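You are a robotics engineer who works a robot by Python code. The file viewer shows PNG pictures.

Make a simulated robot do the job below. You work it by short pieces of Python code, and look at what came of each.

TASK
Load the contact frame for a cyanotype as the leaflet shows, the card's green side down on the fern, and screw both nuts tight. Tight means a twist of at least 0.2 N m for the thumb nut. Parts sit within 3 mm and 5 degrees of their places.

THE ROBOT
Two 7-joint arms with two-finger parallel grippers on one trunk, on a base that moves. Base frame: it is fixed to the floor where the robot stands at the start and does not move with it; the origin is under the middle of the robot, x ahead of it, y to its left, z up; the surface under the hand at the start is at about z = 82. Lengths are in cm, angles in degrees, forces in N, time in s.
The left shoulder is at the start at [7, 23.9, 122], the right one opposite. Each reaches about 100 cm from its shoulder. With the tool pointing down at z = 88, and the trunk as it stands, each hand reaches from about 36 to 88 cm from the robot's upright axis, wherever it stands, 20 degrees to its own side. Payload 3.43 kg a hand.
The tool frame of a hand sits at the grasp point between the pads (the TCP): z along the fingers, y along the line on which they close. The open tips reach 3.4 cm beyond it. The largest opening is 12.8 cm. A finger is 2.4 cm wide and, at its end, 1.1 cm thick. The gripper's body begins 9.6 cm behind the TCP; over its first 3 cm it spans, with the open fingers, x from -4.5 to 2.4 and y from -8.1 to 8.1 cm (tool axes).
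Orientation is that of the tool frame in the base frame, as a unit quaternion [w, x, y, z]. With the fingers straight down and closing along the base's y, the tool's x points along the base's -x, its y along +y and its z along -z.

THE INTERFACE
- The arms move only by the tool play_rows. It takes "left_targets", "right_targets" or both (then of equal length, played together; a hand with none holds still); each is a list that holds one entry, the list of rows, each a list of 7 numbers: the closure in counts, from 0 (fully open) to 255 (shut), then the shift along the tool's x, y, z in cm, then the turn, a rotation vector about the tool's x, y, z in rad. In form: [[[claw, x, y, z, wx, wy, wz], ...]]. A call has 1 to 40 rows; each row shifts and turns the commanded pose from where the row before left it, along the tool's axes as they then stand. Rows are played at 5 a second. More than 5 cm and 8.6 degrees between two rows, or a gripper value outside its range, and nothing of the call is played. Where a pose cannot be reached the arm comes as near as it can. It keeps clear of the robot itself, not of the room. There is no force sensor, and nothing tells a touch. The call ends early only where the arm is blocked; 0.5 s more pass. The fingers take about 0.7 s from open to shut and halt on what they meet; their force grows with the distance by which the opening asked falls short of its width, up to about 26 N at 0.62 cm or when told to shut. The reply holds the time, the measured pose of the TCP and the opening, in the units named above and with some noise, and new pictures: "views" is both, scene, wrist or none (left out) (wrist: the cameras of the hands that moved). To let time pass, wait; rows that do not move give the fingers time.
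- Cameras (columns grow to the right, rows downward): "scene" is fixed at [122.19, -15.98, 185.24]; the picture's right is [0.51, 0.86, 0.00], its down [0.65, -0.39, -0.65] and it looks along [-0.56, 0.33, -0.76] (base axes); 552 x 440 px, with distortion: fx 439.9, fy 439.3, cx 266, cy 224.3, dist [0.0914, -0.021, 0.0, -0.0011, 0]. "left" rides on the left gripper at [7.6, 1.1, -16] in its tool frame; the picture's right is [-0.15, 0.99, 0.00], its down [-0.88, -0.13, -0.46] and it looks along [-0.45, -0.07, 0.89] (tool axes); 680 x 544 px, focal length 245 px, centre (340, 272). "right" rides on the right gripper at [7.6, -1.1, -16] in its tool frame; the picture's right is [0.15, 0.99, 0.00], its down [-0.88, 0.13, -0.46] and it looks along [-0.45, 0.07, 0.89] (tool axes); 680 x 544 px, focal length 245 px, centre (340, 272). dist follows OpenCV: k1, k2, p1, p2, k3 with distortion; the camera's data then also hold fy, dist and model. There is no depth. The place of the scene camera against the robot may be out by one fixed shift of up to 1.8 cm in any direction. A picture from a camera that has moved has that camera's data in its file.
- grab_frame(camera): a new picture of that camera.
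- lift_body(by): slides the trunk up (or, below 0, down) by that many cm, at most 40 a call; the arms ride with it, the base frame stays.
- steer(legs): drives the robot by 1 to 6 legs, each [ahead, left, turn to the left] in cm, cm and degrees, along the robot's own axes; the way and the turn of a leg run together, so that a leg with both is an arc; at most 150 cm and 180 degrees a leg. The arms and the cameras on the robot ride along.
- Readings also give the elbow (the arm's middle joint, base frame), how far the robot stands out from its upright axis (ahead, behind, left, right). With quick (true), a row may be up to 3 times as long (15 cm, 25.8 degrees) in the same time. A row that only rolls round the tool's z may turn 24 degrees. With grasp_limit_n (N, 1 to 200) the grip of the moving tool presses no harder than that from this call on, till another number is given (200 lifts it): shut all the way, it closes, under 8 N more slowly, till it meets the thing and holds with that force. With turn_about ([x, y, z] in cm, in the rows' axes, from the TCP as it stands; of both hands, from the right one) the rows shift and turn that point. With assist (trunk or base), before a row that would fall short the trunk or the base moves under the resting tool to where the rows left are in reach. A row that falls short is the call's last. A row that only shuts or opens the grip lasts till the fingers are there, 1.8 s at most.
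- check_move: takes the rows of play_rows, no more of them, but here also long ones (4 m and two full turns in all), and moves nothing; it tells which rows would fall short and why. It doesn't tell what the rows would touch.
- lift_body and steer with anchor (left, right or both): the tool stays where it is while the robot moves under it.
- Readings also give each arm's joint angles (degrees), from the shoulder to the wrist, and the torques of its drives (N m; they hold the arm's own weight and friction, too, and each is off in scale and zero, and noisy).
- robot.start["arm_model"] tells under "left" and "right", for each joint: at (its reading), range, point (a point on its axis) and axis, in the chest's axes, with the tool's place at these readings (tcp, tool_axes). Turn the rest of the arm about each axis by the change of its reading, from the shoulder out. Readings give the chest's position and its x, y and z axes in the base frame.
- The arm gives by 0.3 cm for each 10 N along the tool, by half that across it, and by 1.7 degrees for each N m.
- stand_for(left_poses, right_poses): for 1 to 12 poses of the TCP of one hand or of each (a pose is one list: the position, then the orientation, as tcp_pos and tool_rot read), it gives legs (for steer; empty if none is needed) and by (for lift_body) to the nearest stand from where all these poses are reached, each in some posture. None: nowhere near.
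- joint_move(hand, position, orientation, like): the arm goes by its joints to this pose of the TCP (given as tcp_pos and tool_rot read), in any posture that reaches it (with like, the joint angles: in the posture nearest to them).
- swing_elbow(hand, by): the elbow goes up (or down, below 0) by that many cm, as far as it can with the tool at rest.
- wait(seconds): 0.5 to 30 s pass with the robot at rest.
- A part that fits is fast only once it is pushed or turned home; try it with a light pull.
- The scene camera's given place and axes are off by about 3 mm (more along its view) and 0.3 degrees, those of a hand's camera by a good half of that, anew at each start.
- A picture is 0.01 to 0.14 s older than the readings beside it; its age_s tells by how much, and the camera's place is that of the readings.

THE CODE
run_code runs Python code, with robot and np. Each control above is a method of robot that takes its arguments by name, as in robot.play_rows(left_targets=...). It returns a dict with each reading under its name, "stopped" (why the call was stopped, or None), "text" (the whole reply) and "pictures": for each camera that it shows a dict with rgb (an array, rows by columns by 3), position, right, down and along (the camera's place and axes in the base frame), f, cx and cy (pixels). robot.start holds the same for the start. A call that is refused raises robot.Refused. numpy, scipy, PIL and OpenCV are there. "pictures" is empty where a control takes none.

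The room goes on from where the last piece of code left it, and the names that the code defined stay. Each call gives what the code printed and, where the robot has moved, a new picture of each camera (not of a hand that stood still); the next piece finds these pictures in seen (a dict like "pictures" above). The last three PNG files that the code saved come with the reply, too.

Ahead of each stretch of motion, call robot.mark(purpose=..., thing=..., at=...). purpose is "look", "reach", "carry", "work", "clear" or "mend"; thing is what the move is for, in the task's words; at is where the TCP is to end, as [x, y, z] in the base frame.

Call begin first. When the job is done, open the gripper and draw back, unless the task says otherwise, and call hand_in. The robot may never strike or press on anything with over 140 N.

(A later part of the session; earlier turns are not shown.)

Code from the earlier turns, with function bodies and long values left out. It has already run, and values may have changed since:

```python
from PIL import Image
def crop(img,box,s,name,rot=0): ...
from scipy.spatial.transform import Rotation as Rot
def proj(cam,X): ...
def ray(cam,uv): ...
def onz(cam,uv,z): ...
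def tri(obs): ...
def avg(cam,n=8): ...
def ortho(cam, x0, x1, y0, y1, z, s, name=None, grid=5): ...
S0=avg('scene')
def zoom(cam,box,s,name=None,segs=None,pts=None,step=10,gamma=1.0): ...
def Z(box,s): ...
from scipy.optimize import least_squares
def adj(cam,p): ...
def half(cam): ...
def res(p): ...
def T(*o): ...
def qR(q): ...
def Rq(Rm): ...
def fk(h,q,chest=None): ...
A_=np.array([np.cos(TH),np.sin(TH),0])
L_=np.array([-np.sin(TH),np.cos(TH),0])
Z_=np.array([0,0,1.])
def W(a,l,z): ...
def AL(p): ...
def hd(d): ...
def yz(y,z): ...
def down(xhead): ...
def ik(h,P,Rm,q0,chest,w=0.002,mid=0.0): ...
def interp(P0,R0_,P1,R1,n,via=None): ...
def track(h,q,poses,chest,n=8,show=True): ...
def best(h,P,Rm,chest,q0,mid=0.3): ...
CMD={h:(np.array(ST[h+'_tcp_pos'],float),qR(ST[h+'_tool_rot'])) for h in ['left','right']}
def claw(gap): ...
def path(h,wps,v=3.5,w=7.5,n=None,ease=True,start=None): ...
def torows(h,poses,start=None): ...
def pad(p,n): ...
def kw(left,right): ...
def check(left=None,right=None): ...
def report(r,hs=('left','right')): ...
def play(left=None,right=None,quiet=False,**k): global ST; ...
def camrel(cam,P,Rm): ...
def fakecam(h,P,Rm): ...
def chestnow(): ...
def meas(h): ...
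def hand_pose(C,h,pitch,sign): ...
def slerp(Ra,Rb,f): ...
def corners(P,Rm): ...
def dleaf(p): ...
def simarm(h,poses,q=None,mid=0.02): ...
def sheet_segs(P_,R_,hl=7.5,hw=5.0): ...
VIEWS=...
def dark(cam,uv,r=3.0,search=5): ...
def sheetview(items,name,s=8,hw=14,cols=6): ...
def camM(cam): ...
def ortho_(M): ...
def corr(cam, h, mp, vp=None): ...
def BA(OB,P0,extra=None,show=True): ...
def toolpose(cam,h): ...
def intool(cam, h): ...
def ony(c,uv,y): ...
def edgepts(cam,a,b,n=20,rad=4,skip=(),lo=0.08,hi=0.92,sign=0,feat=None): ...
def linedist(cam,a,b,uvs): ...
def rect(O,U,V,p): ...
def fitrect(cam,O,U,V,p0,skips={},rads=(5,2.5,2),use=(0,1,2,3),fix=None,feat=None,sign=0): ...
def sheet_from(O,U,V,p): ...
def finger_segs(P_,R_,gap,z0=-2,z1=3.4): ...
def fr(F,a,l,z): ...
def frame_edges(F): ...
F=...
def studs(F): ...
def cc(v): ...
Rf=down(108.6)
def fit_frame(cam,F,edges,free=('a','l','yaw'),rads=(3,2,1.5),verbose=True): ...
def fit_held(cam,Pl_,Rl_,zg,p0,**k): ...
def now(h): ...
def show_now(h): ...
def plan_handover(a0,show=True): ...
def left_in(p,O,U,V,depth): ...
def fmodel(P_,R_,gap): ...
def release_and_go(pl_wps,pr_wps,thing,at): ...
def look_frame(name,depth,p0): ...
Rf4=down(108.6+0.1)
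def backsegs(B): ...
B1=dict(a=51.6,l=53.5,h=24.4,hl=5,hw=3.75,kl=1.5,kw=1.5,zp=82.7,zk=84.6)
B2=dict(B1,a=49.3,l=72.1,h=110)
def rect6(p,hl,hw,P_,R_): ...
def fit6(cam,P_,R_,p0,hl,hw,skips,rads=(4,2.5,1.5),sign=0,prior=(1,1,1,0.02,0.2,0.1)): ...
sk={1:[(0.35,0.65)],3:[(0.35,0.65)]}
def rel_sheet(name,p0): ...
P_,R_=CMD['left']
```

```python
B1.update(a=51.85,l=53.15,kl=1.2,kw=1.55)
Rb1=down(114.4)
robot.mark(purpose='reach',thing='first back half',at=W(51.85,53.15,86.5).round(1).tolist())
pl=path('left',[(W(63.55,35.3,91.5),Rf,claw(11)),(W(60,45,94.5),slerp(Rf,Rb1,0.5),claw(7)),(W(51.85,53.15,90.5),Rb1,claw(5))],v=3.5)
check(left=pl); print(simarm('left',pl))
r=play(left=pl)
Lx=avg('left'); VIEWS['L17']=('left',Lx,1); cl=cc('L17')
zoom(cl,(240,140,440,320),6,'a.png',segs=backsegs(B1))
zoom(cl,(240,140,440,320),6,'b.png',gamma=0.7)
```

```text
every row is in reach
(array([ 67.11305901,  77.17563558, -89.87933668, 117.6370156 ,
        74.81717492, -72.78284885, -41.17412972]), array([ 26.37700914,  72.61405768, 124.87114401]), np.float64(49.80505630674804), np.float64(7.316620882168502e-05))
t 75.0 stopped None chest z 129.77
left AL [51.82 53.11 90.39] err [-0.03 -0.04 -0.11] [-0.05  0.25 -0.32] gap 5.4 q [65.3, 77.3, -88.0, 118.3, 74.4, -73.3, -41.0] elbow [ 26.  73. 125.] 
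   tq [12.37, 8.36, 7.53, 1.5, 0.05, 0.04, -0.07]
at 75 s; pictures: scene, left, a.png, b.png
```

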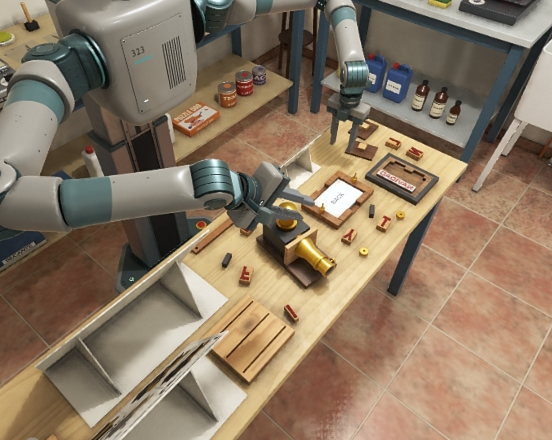

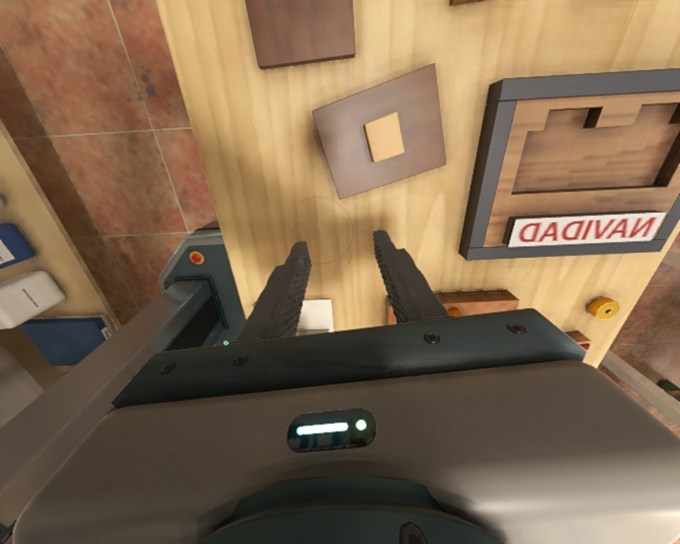

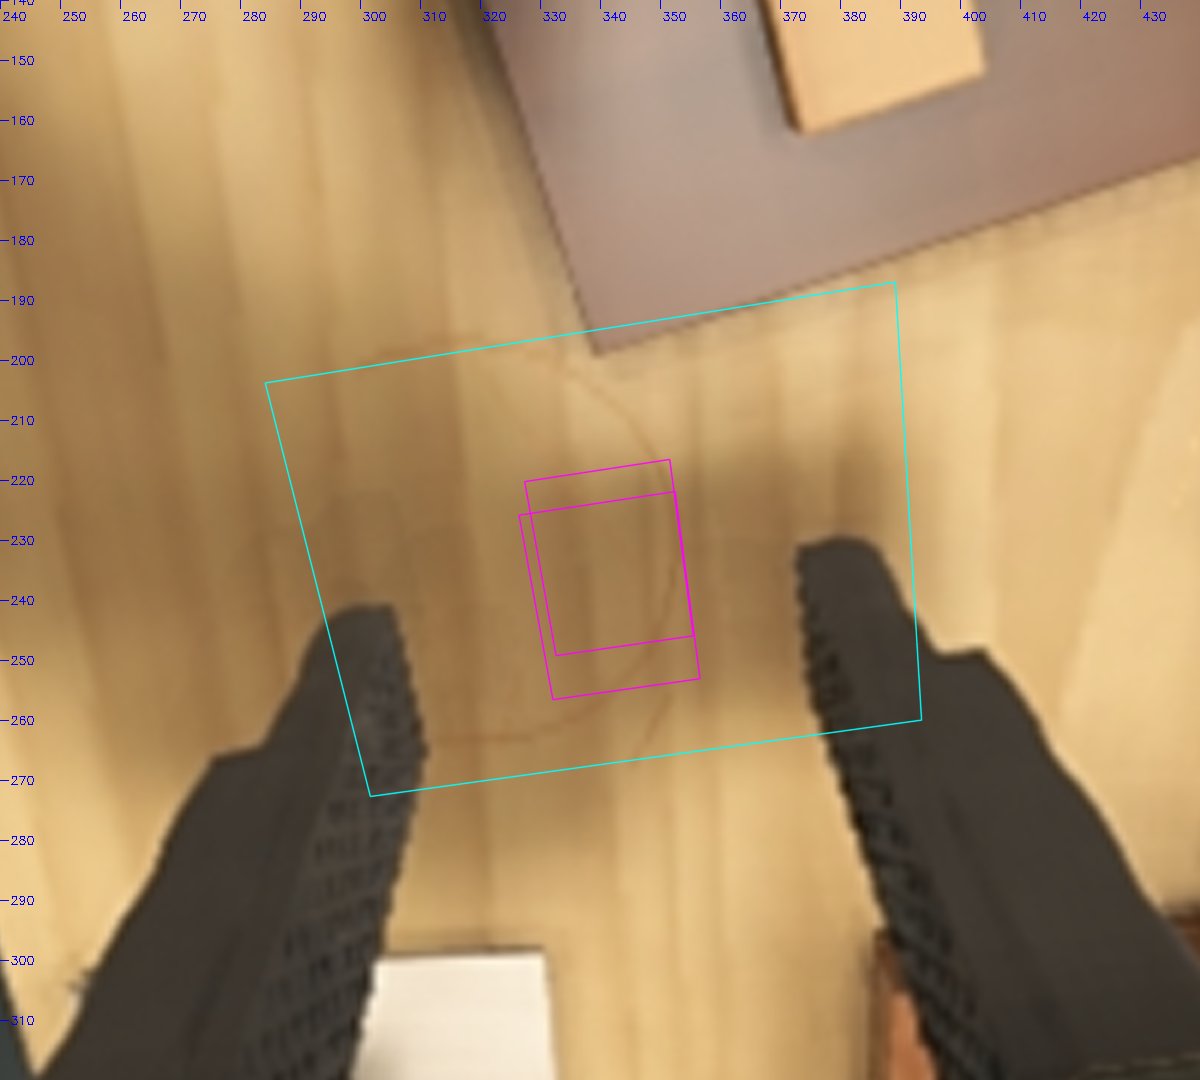

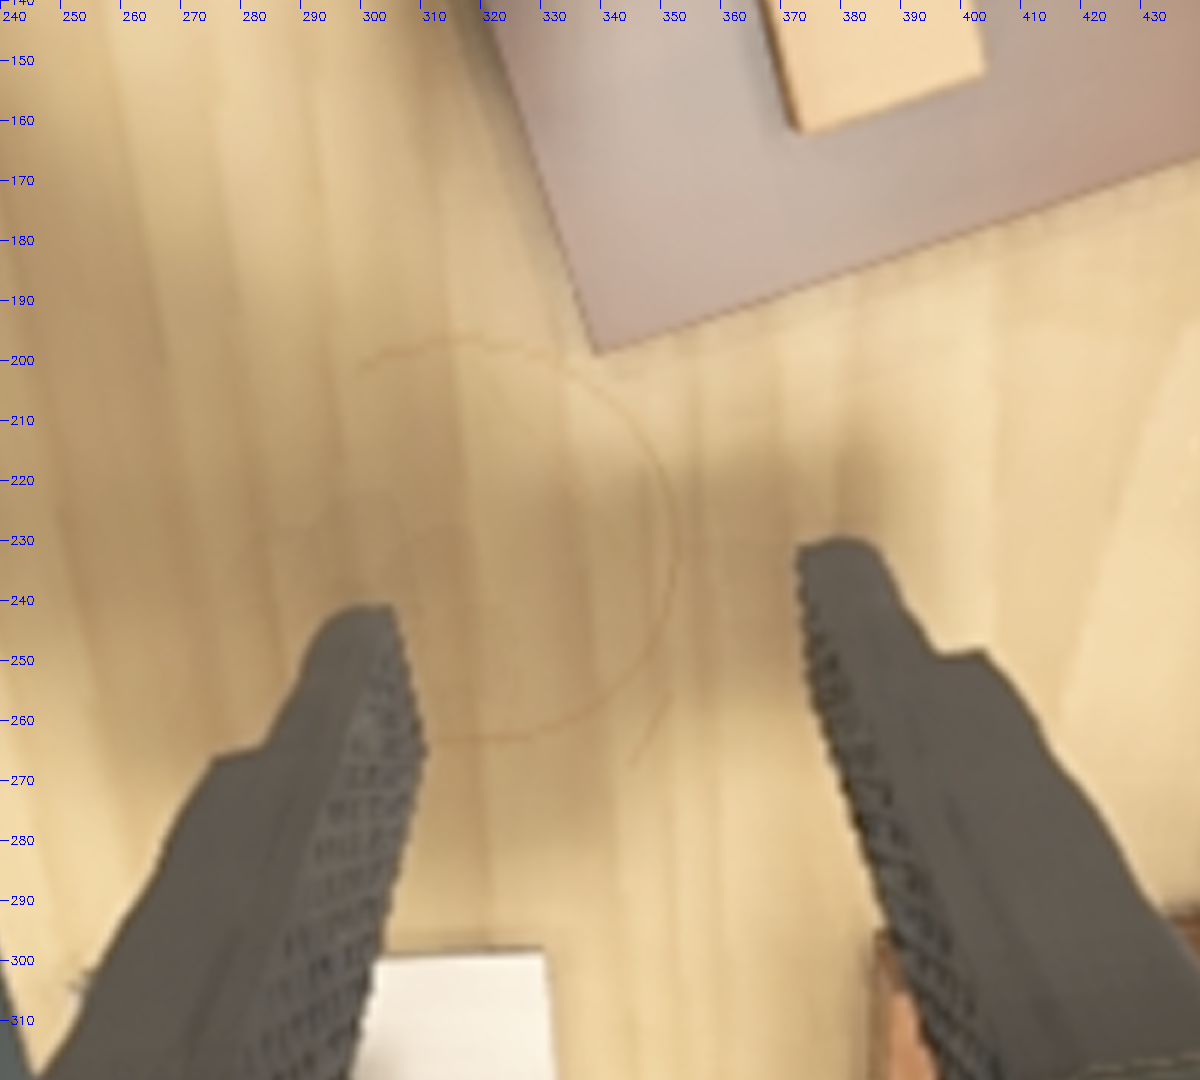

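```python
print([AL(p[0]).round(1).tolist() for p in pl])
S3=avg('scene')
a=zoom(S0,(250,105,450,270),3.5,step=0); b=zoom(S3,(250,105,450,270),3.5,step=0)
Image.fromarray(np.hstack([a,b])).save('c.png')
cs=[onz(cl,np.array(uv,float),82.7) for uv in [(312.5,111.5),(435,63.5),(446.5,163.5),(339,199)]]
print([AL(c).round(2) for c in cs])
c0=np.mean(cs,0); u0=(cs[1]-cs[0]+cs[2]-cs[3]); u0/=np.linalg.norm(u0); v0=np.cross(Z_,u0)
p,e,ne=fitrect(cl,c0,u0,v0,[0,0,0,5,3.75],rads=(3,2,1.5)); c1,u1,v1=sheet_from(c0,u0,v0,p)
print(p.round(3),e,AL(c1).round(2),np.degrees(np.arctan2(u1[1],u1[0])))
B1.update(a=AL(c1)[0],l=AL(c1)[1],h=np.degrees(np.arctan2(u1[1],u1[0])),hl=p[3],hw=p[4])
zoom(cl,(235,0,465,215),6,'a.png',segs=backsegs(B1)+backsegs(B2))
```

```text
[[63.6, 35.1, 89.2], [63.5, 35.4, 91.8], [62.8, 37.9, 93.2], [61.4, 41.8, 94.2], [59.9, 45.2, 94.5], [58.0, 47.8, 94.1], [55.8, 50.2, 93.1], [53.1, 52.3, 91.4], [51.8, 53.2, 90.5]]
[array([49.97, 63.61, 82.7 ]), array([59.56, 66.17, 82.7 ]), array([61.45, 59.11, 82.7 ]), array([51.75, 56.54, 82.7 ])]
[-4.000e-03  1.900e-02  1.000e-03  4.974e+00  3.758e+00] 0.06743378309692404 [55.67 61.38 82.7 ] 33.5519012256984
at 75 s; pictures: c.png, a.png
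```

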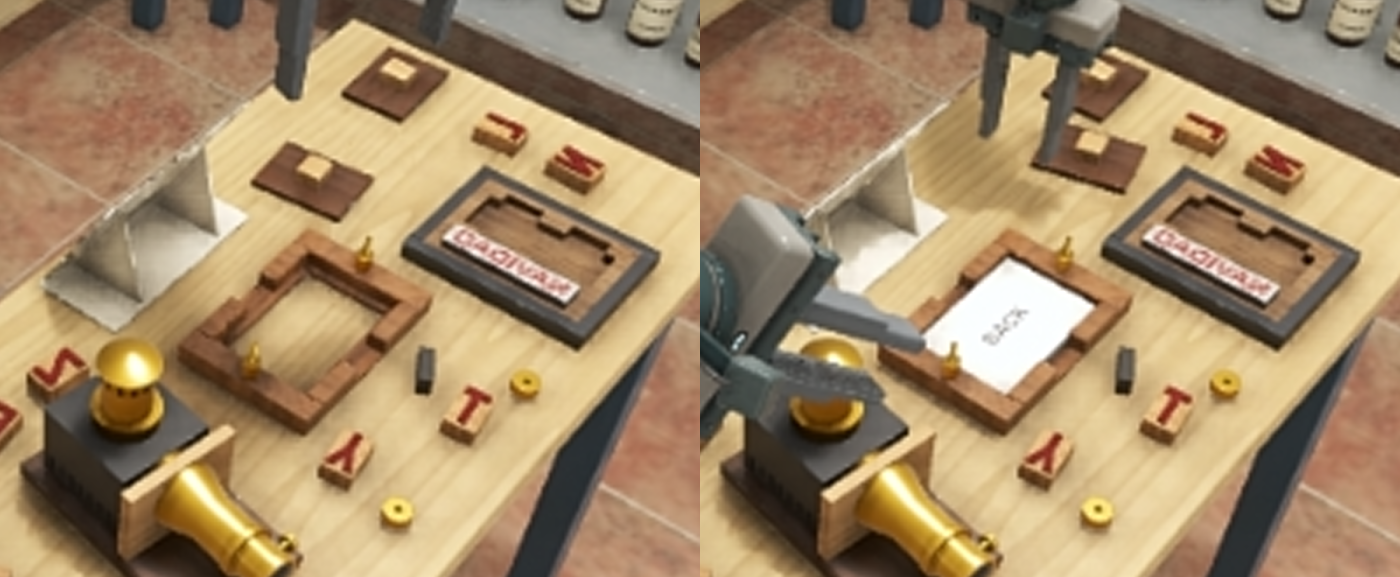

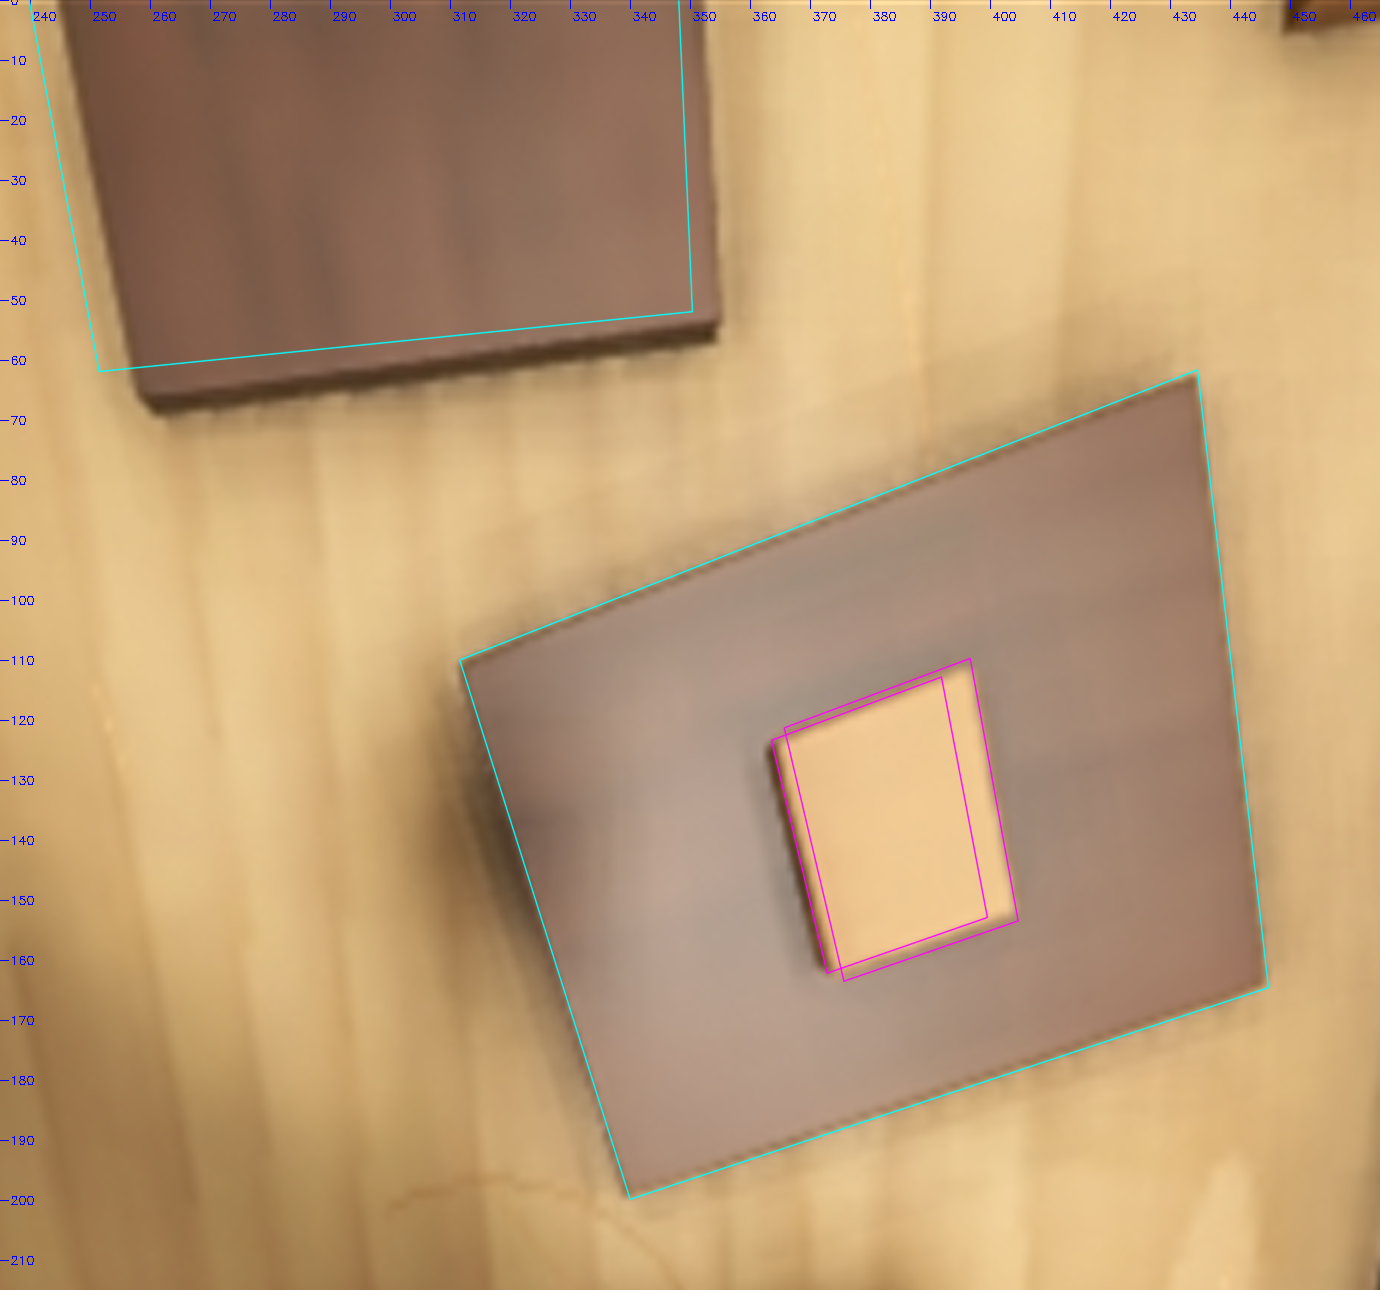

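```python
B1.update(kl=1.2,kw=1.5); B2.update(a=49.65,l=71.85,kl=1.2,kw=1.5)
Rb1=down(B1['h']+90)
robot.mark(purpose='reach',thing='first back half',at=W(B1['a'],B1['l'],86.5).round(1).tolist())
pl=path('left',[(W(54.8,59.6,90.4),slerp(CMD['left'][1],Rb1,0.85),claw(5)),(W(B1['a']-0.07,B1['l'],88.9),Rb1,claw(4.6))],v=3)
check(left=pl); print(simarm('left',pl))
r=play(left=pl)
def look_back(name,B,fix=True):
    Lx=avg('left'); VIEWS[name]=('left',Lx,1); cl=cc(name); Pl_,Rl_=toolpose(Lx,'left')
    u0=hd(B['h']); v0=np.cross(Z_,u0); c0=W(B['a'],B['l'],B['zk'])
    p,e,ne=fitrect(cl,c0,u0,v0,[0,0,0,1.2,1.5],rads=(4,2,1.5)); ck,uk,vk=sheet_from(c0,u0,v0,p); print('knob',p.round(3),round(e,2),ne,'in tool',(Rl_.T@(ck-Pl_)).round(2))
    c0=W(B['a'],B['l'],B['zp'])
    p2,e,ne=fitrect(cl,c0,u0,v0,[p[0],p[1],0,4.97,3.75],rads=(3,2,1.5)); cp,up,vp=sheet_from(c0,u0,v0,p2); ut=Rl_.T@up
    print('plate',p2.round(3),round(e,2),ne,'in tool',(Rl_.T@(cp-Pl_)).round(2),'yaw in tool',round(np.degrees(np.arctan(-ut[0]/ut[1])),2))
    zoom(cl,(240,160,440,320),6,'a.png',segs=rect(W(B['a'],B['l'],B['zk']),u0,v0,p)+rect(c0,u0,v0,p2),gamma=0.8)
    return Rl_.T@(ck-Pl_),np.arctan(-ut[0]/ut[1])
kt,ky=look_back('L18',B1)
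```

```text
every row is in reach
(array([ 64.6954794 ,  77.02931701, -87.0932755 , 101.89873616,
        79.65203064, -69.94073842, -48.22385551]), array([ 26.11533334,  72.69152491, 124.58641101]), np.float64(69.18246255335941), np.float64(6.785381514988099e-05))
t 76.9 stopped None chest z 129.77
left AL [55.64 61.42 88.87] err [ 0.03  0.05 -0.03] [-0.16  0.17 -0.27] gap 4.67 q [63.9, 77.6, -86.1, 102.7, 79.5, -70.1, -48.1] elbow [ 26.  73. 125.] 
   tq [13.39, 9.81, 8.05, 0.66, 0.04, 0.02, -0.07]
knob [-0.047 -0.005  0.009  1.301  1.482] 0.08 {0: 20, 1: 20, 2: 20, 3: 20} in tool [-0.04  0.14  4.28]
plate [-7.100e-02 -2.300e-02 -5.000e-03  5.019e+00  3.797e+00] 0.07 {0: 16, 1: 17, 2: 4, 3: 11} in tool [-0.06  0.12  6.18] yaw in tool 0.05
at 77 s; pictures: scene, left, a.png
```

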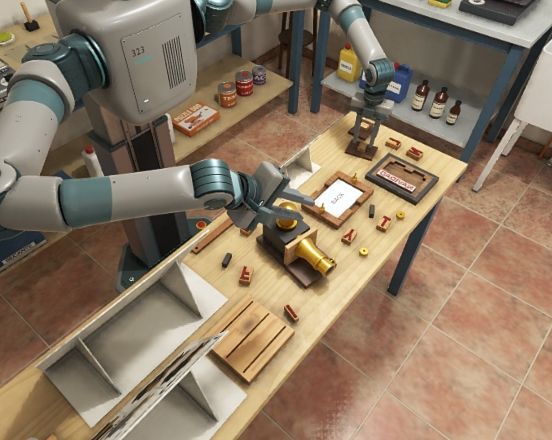

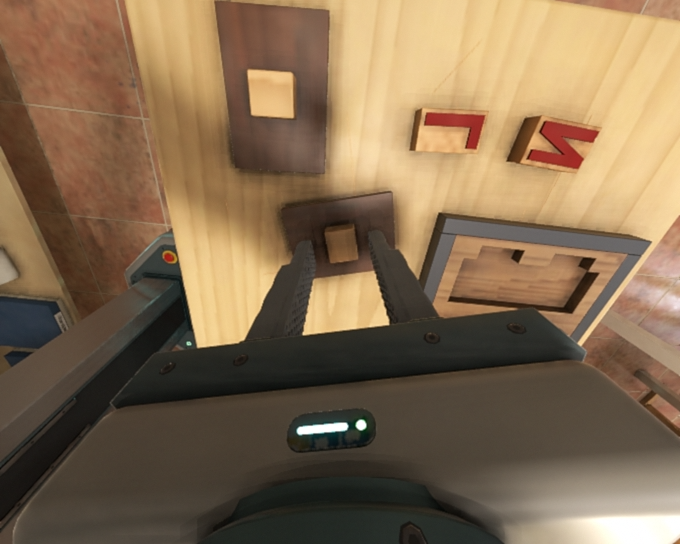

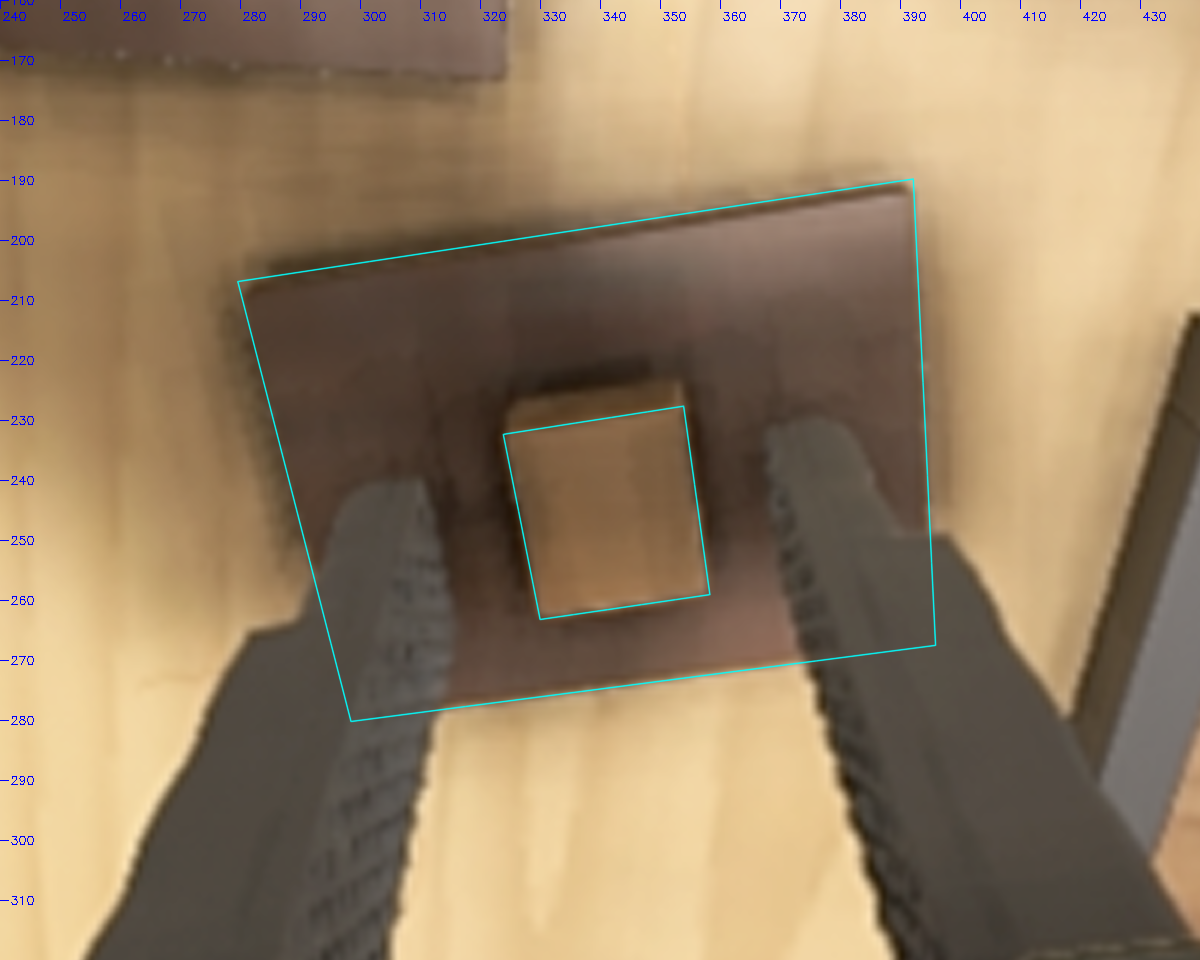

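```python
def grab_back(kt,ky):
    P_,R_=CMD['left']; Rn=R_@Rot.from_rotvec([0,0,ky]).as_matrix()
    Pn=P_+R_@np.array([kt[0],kt[1]-0.08,0]); Pn[2]=86.6
    pl=path('left',[(Pn,Rn,claw(3.8))],v=1.3)+[(Pn,Rn,255)]
    return play(left=pl,grasp_limit_n=20)
r=grab_back(kt,ky)
Lx=avg('left'); VIEWS['L19']=('left',Lx,1); cl=cc('L19'); Pl_,Rl_=toolpose(Lx,'left')
skb={0:(),1:(),2:[(0.2,0.8)],3:()}
def fit_back(cl,Pl_,Rl_,p0=(0,0.08,0,3.73,4.97),depth=3.9,name='a.png',extra=[]):
    O=Pl_+Rl_[:,2]*depth
    p,e,ne=fitrect(cl,O,Rl_[:,0],Rl_[:,1],p0,skips={2:[(0.12,0.88)],1:[(0.75,1)],3:[(0,0.25)]},rads=(3,2,1.5)); c,u,v=sheet_from(O,Rl_[:,0],Rl_[:,1],p); ua=AL(u)
    print('back',p.round(3),round(e,2),ne,'centre',AL(c).round(3),'yawdeg',round(np.degrees(np.arctan2(-ua[0],ua[1])),2))
    zoom(cl,(230,150,450,330),6,name,segs=[(a,b,(255,255,0)) for a,b in rect(O,Rl_[:,0],Rl_[:,1],p)]+extra,gamma=0.8); return p,c,u
pb,_,_=fit_back(cl,Pl_,Rl_)
```

```text
t 78.8 stopped None chest z 129.95
left AL [55.65 61.4  86.53] err [-0.02  0.05 -0.07] [-0.08  0.08 -0.22] gap 2.5 q [63.5, 76.2, -89.0, 100.9, 78.5, -66.9, -47.9] elbow [ 26.  73. 124.] 
   tq [12.68, 9.69, 7.69, 0.59, 0.0, 0.13, -0.05]
back [ 0.11  -0.033  0.008  3.73   5.152] 0.11 {0: 10, 1: 12, 2: 0, 3: 16} centre [55.496 61.43  82.551] yawdeg 14.26
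at 79 s; pictures: scene, left, a.png
```

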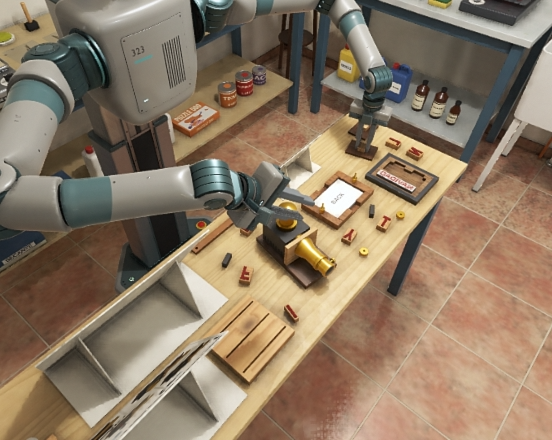

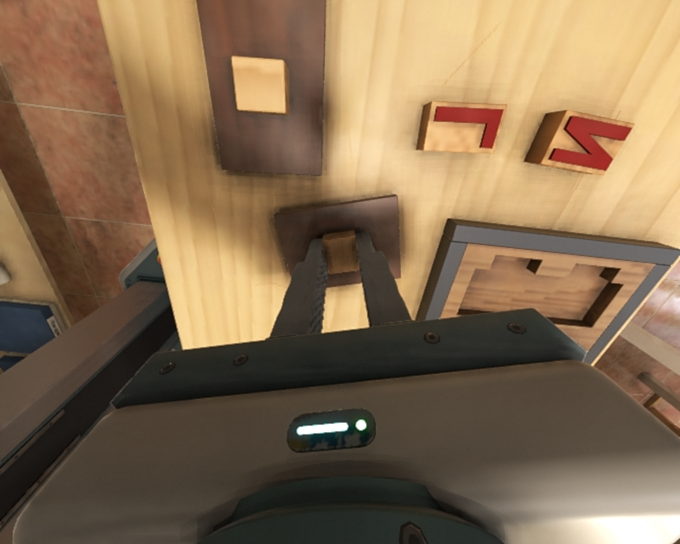

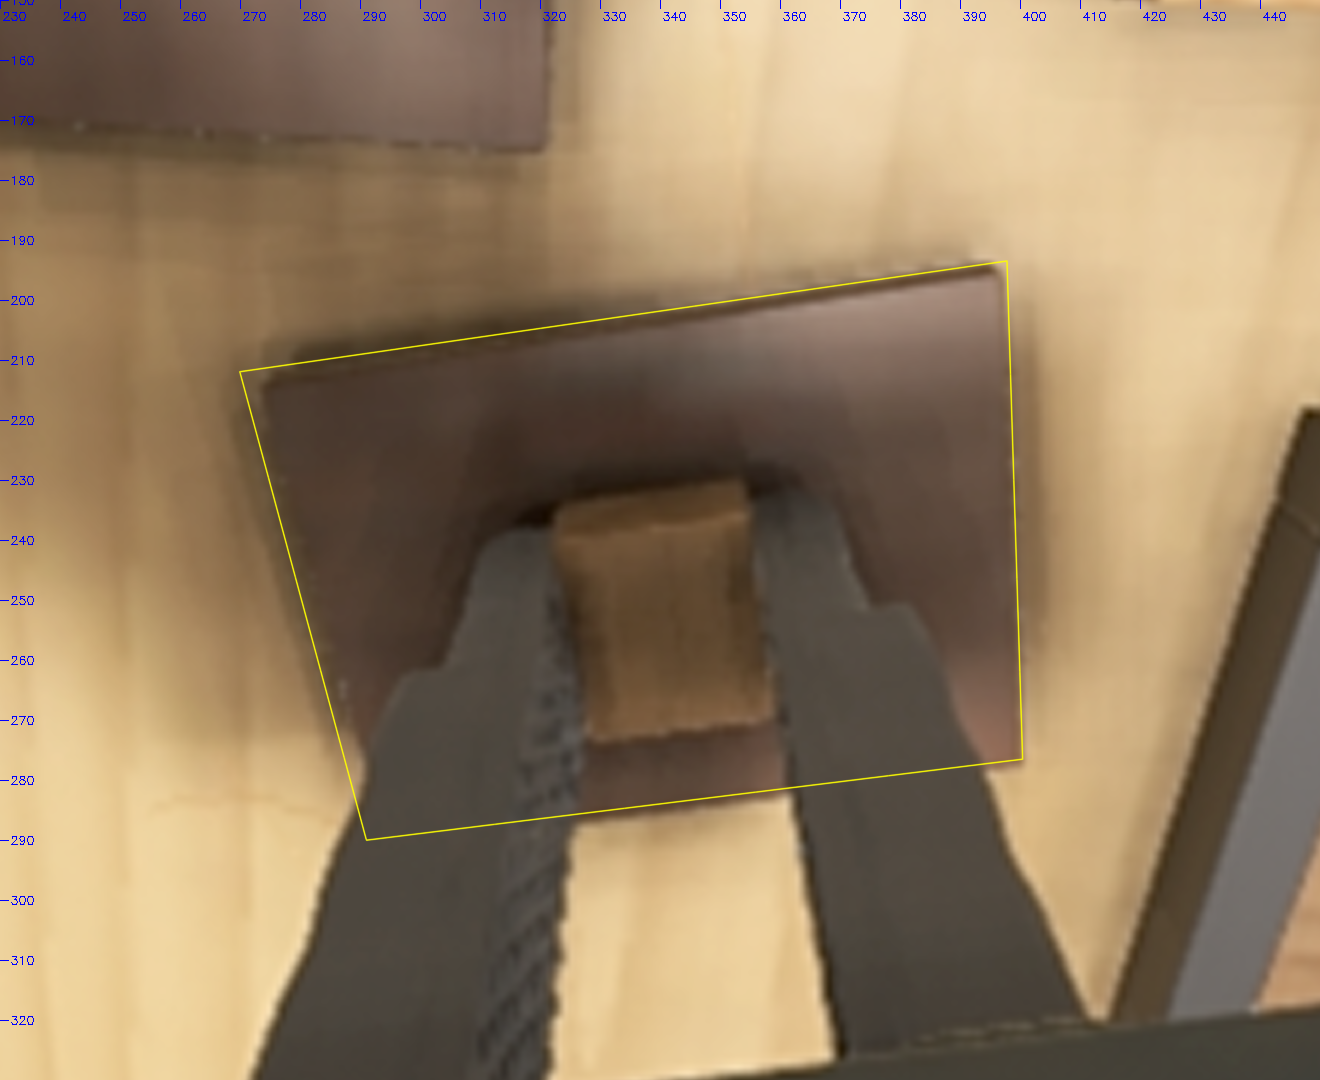

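```python
robot.mark(purpose='carry',thing='first back half',at=W(63.6,31.3,88.05).round(1).tolist())
P_,R_=CMD['left']; a_,l_,_=AL(P_)
tg=(63.6,31.38)
pl=path('left',[(W(a_+0.2,l_-0.4,90.5),R_),(W(59.5,51,96),slerp(R_,Rf,0.5)),(W(63.2,35,96),Rf),(W(*tg,92.5),Rf),(W(*tg,89.7),Rf)],v=3.5)
check(left=pl)
r=play(left=pl)
Lx=avg('left'); VIEWS['L20']=('left',Lx,1); cl=cc('L20'); Pl_,Rl_=toolpose(Lx,'left'); show_now('left')
G=dict(F); G.update(a=63.6,l=35.0,yaw=0.0)
G=fit_frame(cl,G,{('oe',1):(),('os',1,1):(),('os',-1,1):(),('oe',-1):[(0.05,0.95)]},free=('a','l','yaw','oa'),rads=(4,2,1.5))
zoom(cl,(200,40,450,350),4.6,'a.png',segs=list(frame_edges(G).values())+[(a,b,(255,255,0)) for a,b in rect(Pl_+Rl_[:,2]*3.9,Rl_[:,0],Rl_[:,1],[-0.03,0.08,0,3.73,4.97])],gamma=0.7)
zoom(cl,(240,170,440,320),7,'b.png',gamma=0.6)
```

```text
every row is in reach
t 82.6 stopped None chest z 129.49
left AL [63.6  31.35 89.63] err [ 0.   -0.03 -0.07] [-0.09 -0.07 -0.21] gap 2.5 q [70.6, 45.1, -88.5, 107.1, 73.0, -82.2, -26.8] elbow [ 45.  60. 119.] 
   tq [21.25, 4.07, 8.3, 2.05, 0.03, 0.17, -0.06]
left now [63.4  31.4  89.63] err [-0.2   0.02 -0.07] [ 0.02 -0.06 -0.18]
{'a': np.float64(63.58), 'l': np.float64(35.045), 'yaw': np.float64(-0.001), 'oa': np.float64(7.02)} yawdeg -0.08 {('oe', 1): (14, 0.02), ('os', 1, 1): (16, -0.04), ('os', -1, 1): (16, 0.01)}
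at 83 s; pictures: scene, left, a.png, b.png
```

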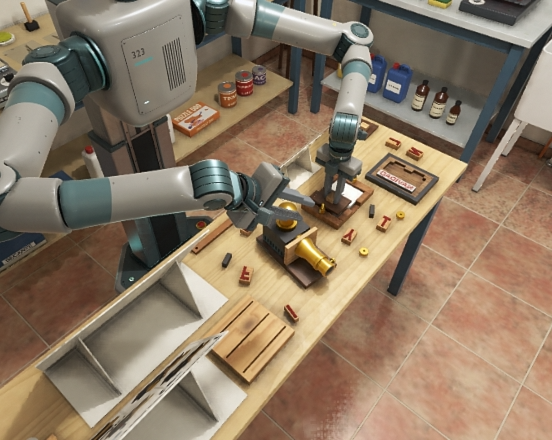

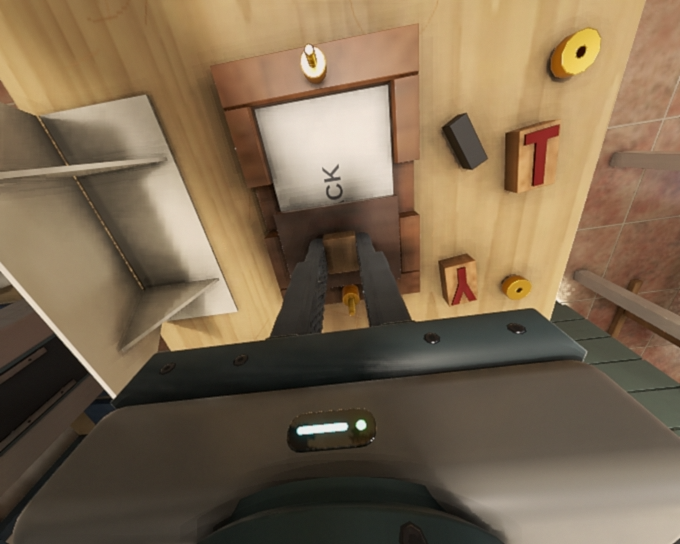

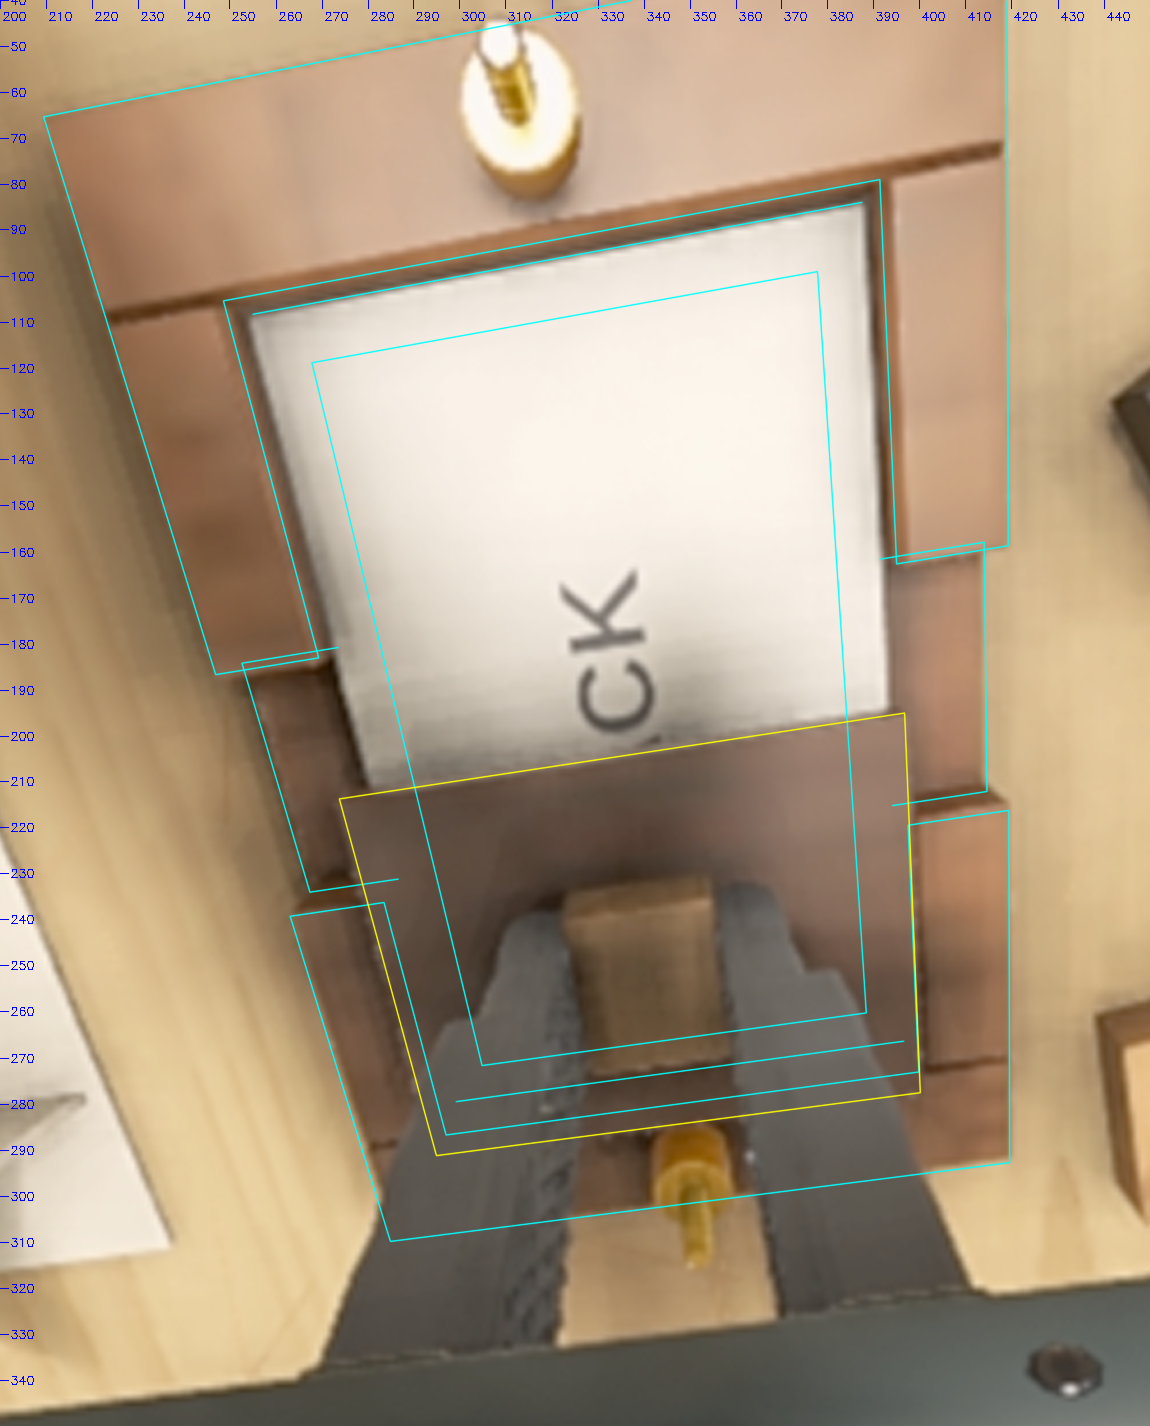

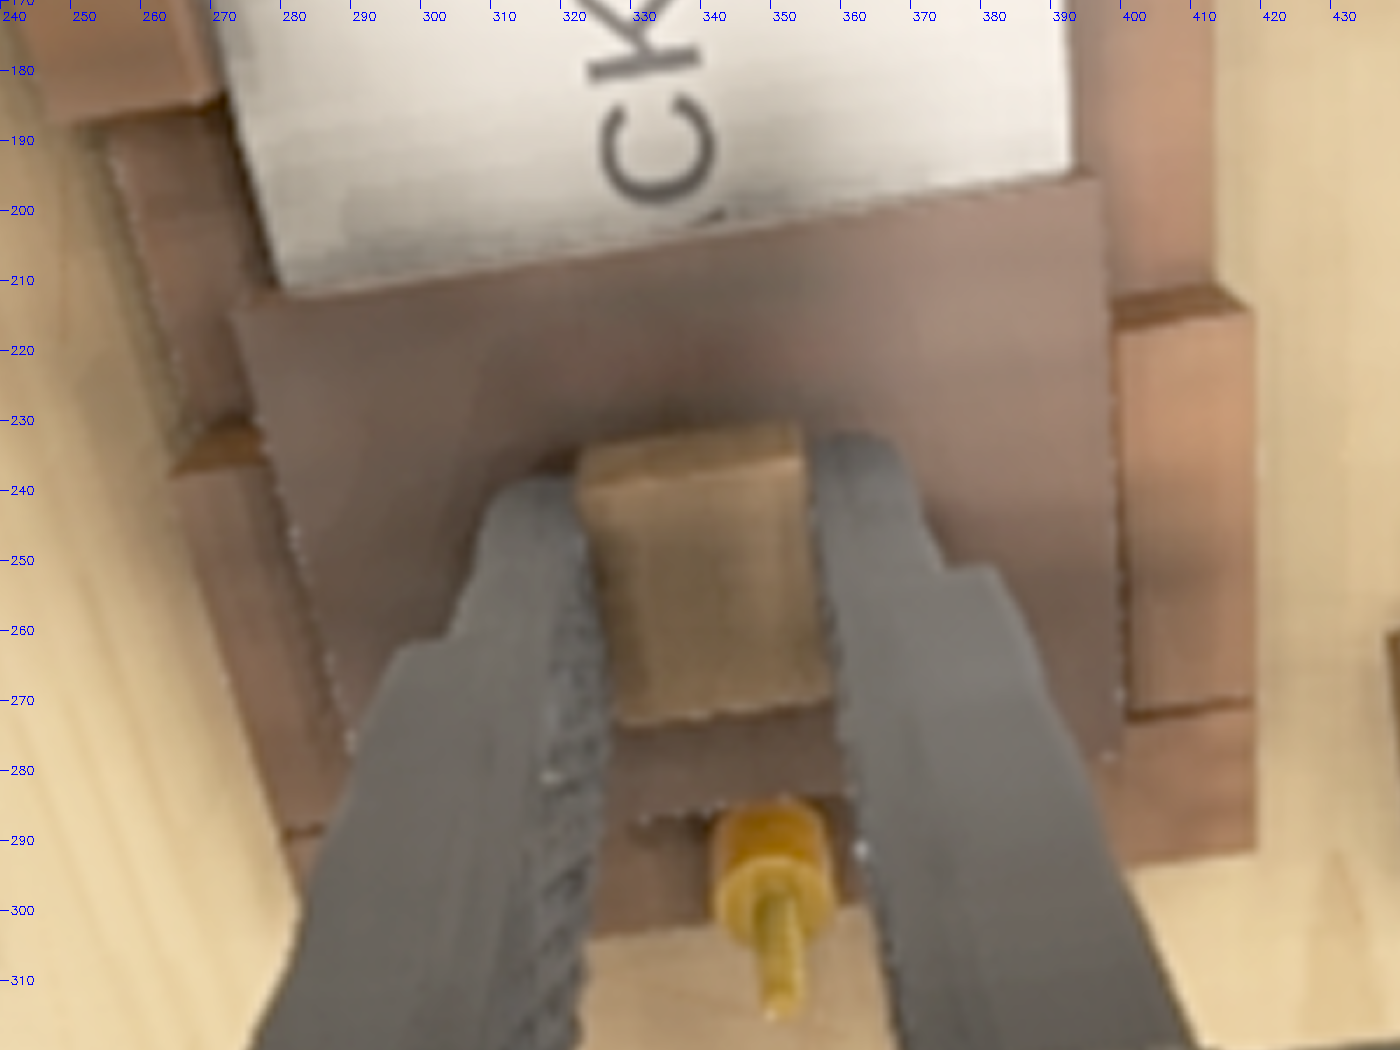

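```python
zb=Z((240,170),7); zt_=Pl_[2]-3.9
for n_,uv,z in [('far',(1098,185),zt_),('far',(1123,720),zt_),('near',(232,318),zt_),('near',(352,748),zt_),('right',(645,820),zt_),('right',(790,800),zt_),('left',(295,297),zt_-.6),('left',(1070,173),zt_-.6),
   ('jointR',(1135,715),84.35),('jointR',(1245,702),84.35),('jointR',(290,836),84.35),('outerR',(600,940),84.4),('outerR',(1240,853),84.4),('collarR',(773,903),85.95),('tipR',(780,1005),88.4)]:
    print(n_,(AL(onz(cl,zb(*uv),z))-[G['a'],G['l'],0]).round(2))
za=Z((200,40),4.6)
for uv in [(115,317),(995,149)]: print('jointL',(AL(onz(cl,za(*uv),84.35))-[G['a'],G['l'],0]).round(2))
Gc=dict(G); c0=W(G['a'],G['l'],83.52)
p,e,ne=fitrect(cl,c0,L_,A_,[0,0,0,7.5,5.02],skips={1:[(0.45,1)],3:[(0,0.55)]},use=(0,1,3),fix=True,rads=(3,1.5)); print('card',p.round(3),e)
```

```text
far [ 4.910e+00 -8.000e-02  8.573e+01]
far [ 4.93 -6.95 85.73]
near [-5.130e+00 -7.000e-02  8.573e+01]
near [-5.12 -5.82 85.73]
right [-1.5  -7.49 85.73]
right [ 0.47 -7.48 85.73]
left [-4.510e+00 -6.000e-02  8.513e+01]
left [ 4.710e+00 -2.000e-02  8.513e+01]
jointR [ 5.37 -7.66 84.35]
jointR [ 6.9  -7.69 84.35]
jointR [-6.78 -7.78 84.35]
outerR [ -2.66 -10.22  84.4 ]
outerR [  6.79 -10.13  84.4 ]
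collarR [ 4.000e-02 -8.930e+00  8.595e+01]
tipR [ 4.00e-02 -8.81e+00  8.84e+01]
jointL [-6.89  7.72 84.35]
jointL [ 6.88  7.76 84.35]
card [ 3.40e-02  4.00e-03 -0.00e+00  7.50e+00  5.03e+00] 0.04203527572843779
at 83 s; pictures: none, as the robot has not moved
```

```python
pl=path('left',[(W(63.68,31.38,89.2),Rf),(W(63.66,31.38,88.0),Rf)],v=0.55)
r=play(left=pl)
Lx=avg('left'); VIEWS['L21']=('left',Lx,1); cl=cc('L21'); Pl_,Rl_=toolpose(Lx,'left'); show_now('left')
G=fit_frame(cl,G,{('oe',1):(),('os',1,1):(),('os',-1,1):()},free=('a','l','yaw','oa'),rads=(4,2,1.5))
zoom(cl,(240,170,440,320),7,'b.png',gamma=0.6)
```

```text
t 83.9 stopped None chest z 129.5
left AL [63.7  31.39 88.18] err [0.04 0.01 0.18] [-0.07  0.09 -0.21] gap 2.5 q [69.4, 44.6, -88.9, 105.7, 72.1, -81.1, -27.4] elbow [ 45.  60. 118.] 
   tq [20.03, 3.26, 7.41, 1.37, -0.27, 0.42, -0.07]
left now [63.53 31.37 88.21] err [-0.13 -0.01  0.21] [-0.03  0.14 -0.2 ]
{'a': np.float64(63.571), 'l': np.float64(35.036), 'yaw': np.float64(-0.003), 'oa': np.float64(7.027)} yawdeg -0.17 {('oe', 1): (14, -0.01), ('os', 1, 1): (16, 0.02), ('os', -1, 1): (15, 0.04)}
at 84 s; pictures: scene, left, b.png
```

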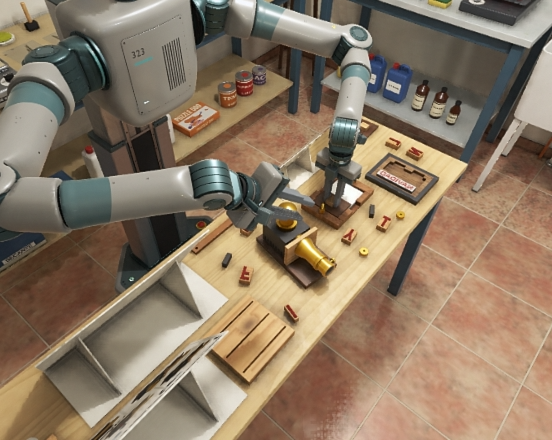

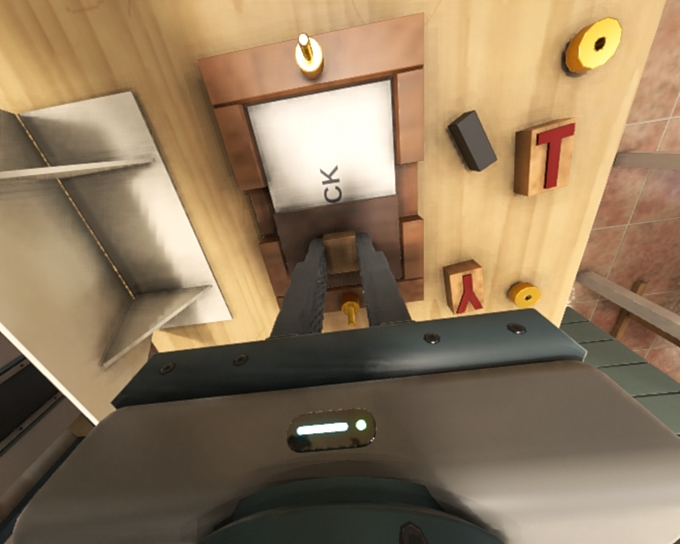

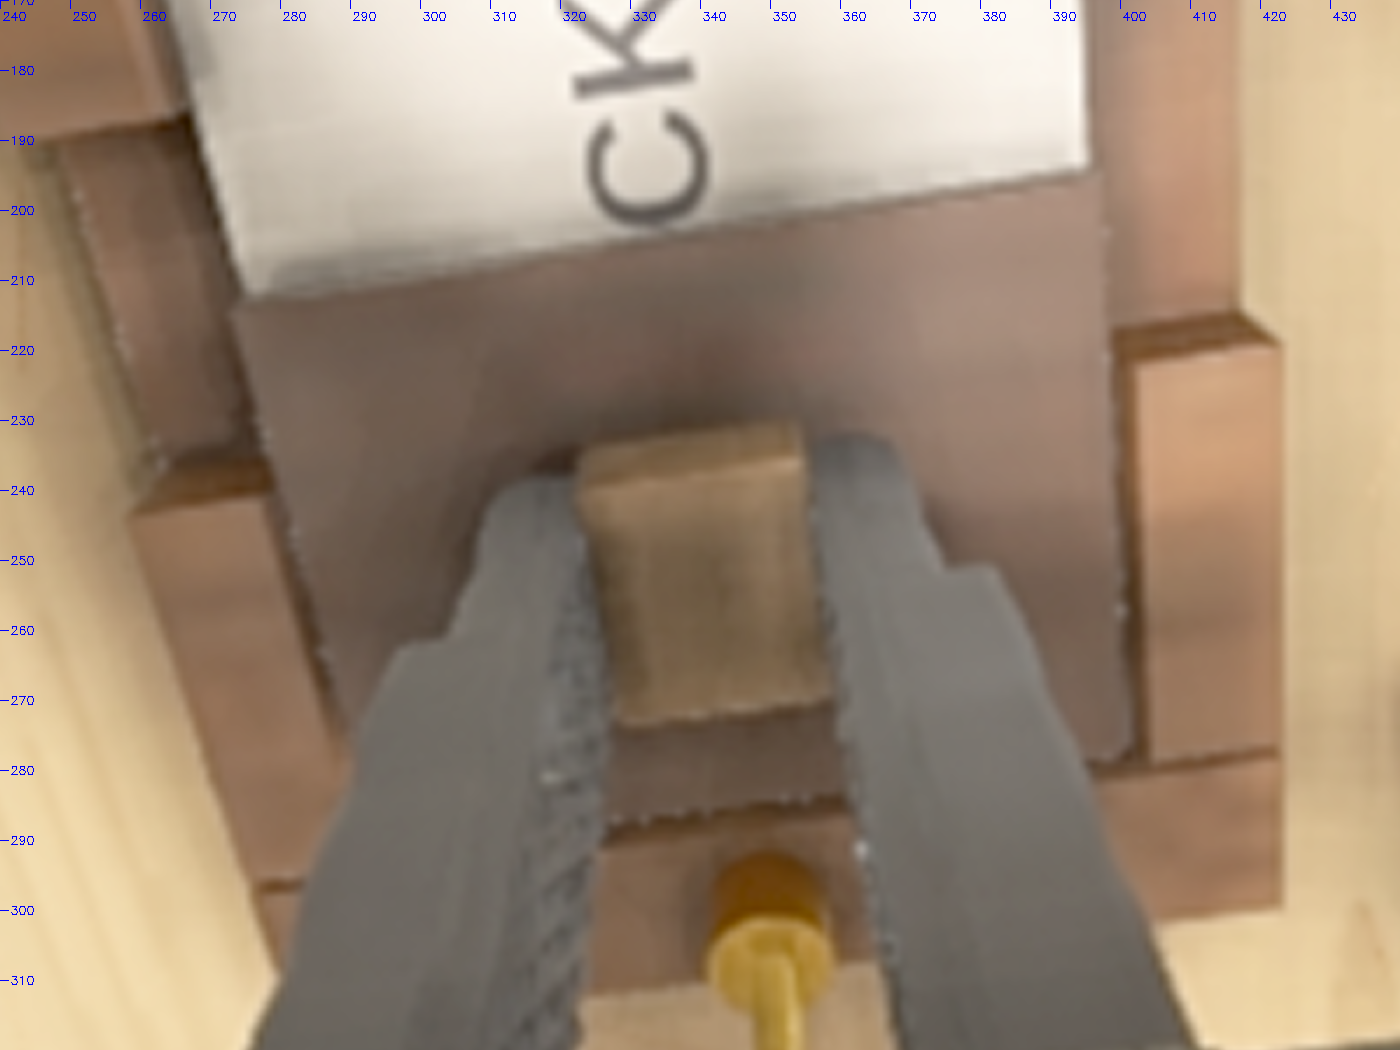

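```python
robot.mark(purpose='clear',thing='first back half',at=W(63.66,31.4,92).round(1).tolist())
P_,R_=CMD['left']
r=play(left=[(P_+Z_*0.12,R_,claw(4.4))])
Lx=avg('left'); VIEWS['L22']=('left',Lx,1); cl=cc('L22')
zoom(cl,(240,170,440,320),7,'b.png',gamma=0.6)
c18=cc('L18'); u0=hd(110); v0=np.cross(Z_,u0); c0=W(49.65,71.85,82.7)
p,e,ne=fitrect(c18,c0,u0,v0,[0,0,0,5,3.73],rads=(5,2,1.5),use=(1,2,3),fix=True); c1,u1,v1=sheet_from(c0,u0,v0,p); print(p.round(3),e,ne,AL(c1).round(2),np.degrees(np.arctan2(u1[1],u1[0])))
B2.update(a=AL(c1)[0],l=AL(c1)[1],h=np.degrees(np.arctan2(u1[1],u1[0])),kl=1.28)
zoom(c18,(190,0,360,190),6,'a.png',segs=backsegs(B2))
```

```text
t 85.0 stopped None chest z 129.49
left AL [63.69 31.42 88.01] err [ 0.03  0.04 -0.11] [-0.13  0.19 -0.05] gap 4.44 q [69.4, 44.5, -88.9, 105.6, 72.1, -81.1, -27.5] elbow [ 45.  59. 118.] 
   tq [21.9, 3.3, 8.14, 2.0, 0.02, 0.1, -0.07]
[-0.038  0.073  0.028  5.     3.75 ] 0.16219549427258106 {1: 20, 2: 16, 3: 20} [49.58 71.81 82.7 ] 111.58666174993662
at 85 s; pictures: scene, left, b.png, a.png
```

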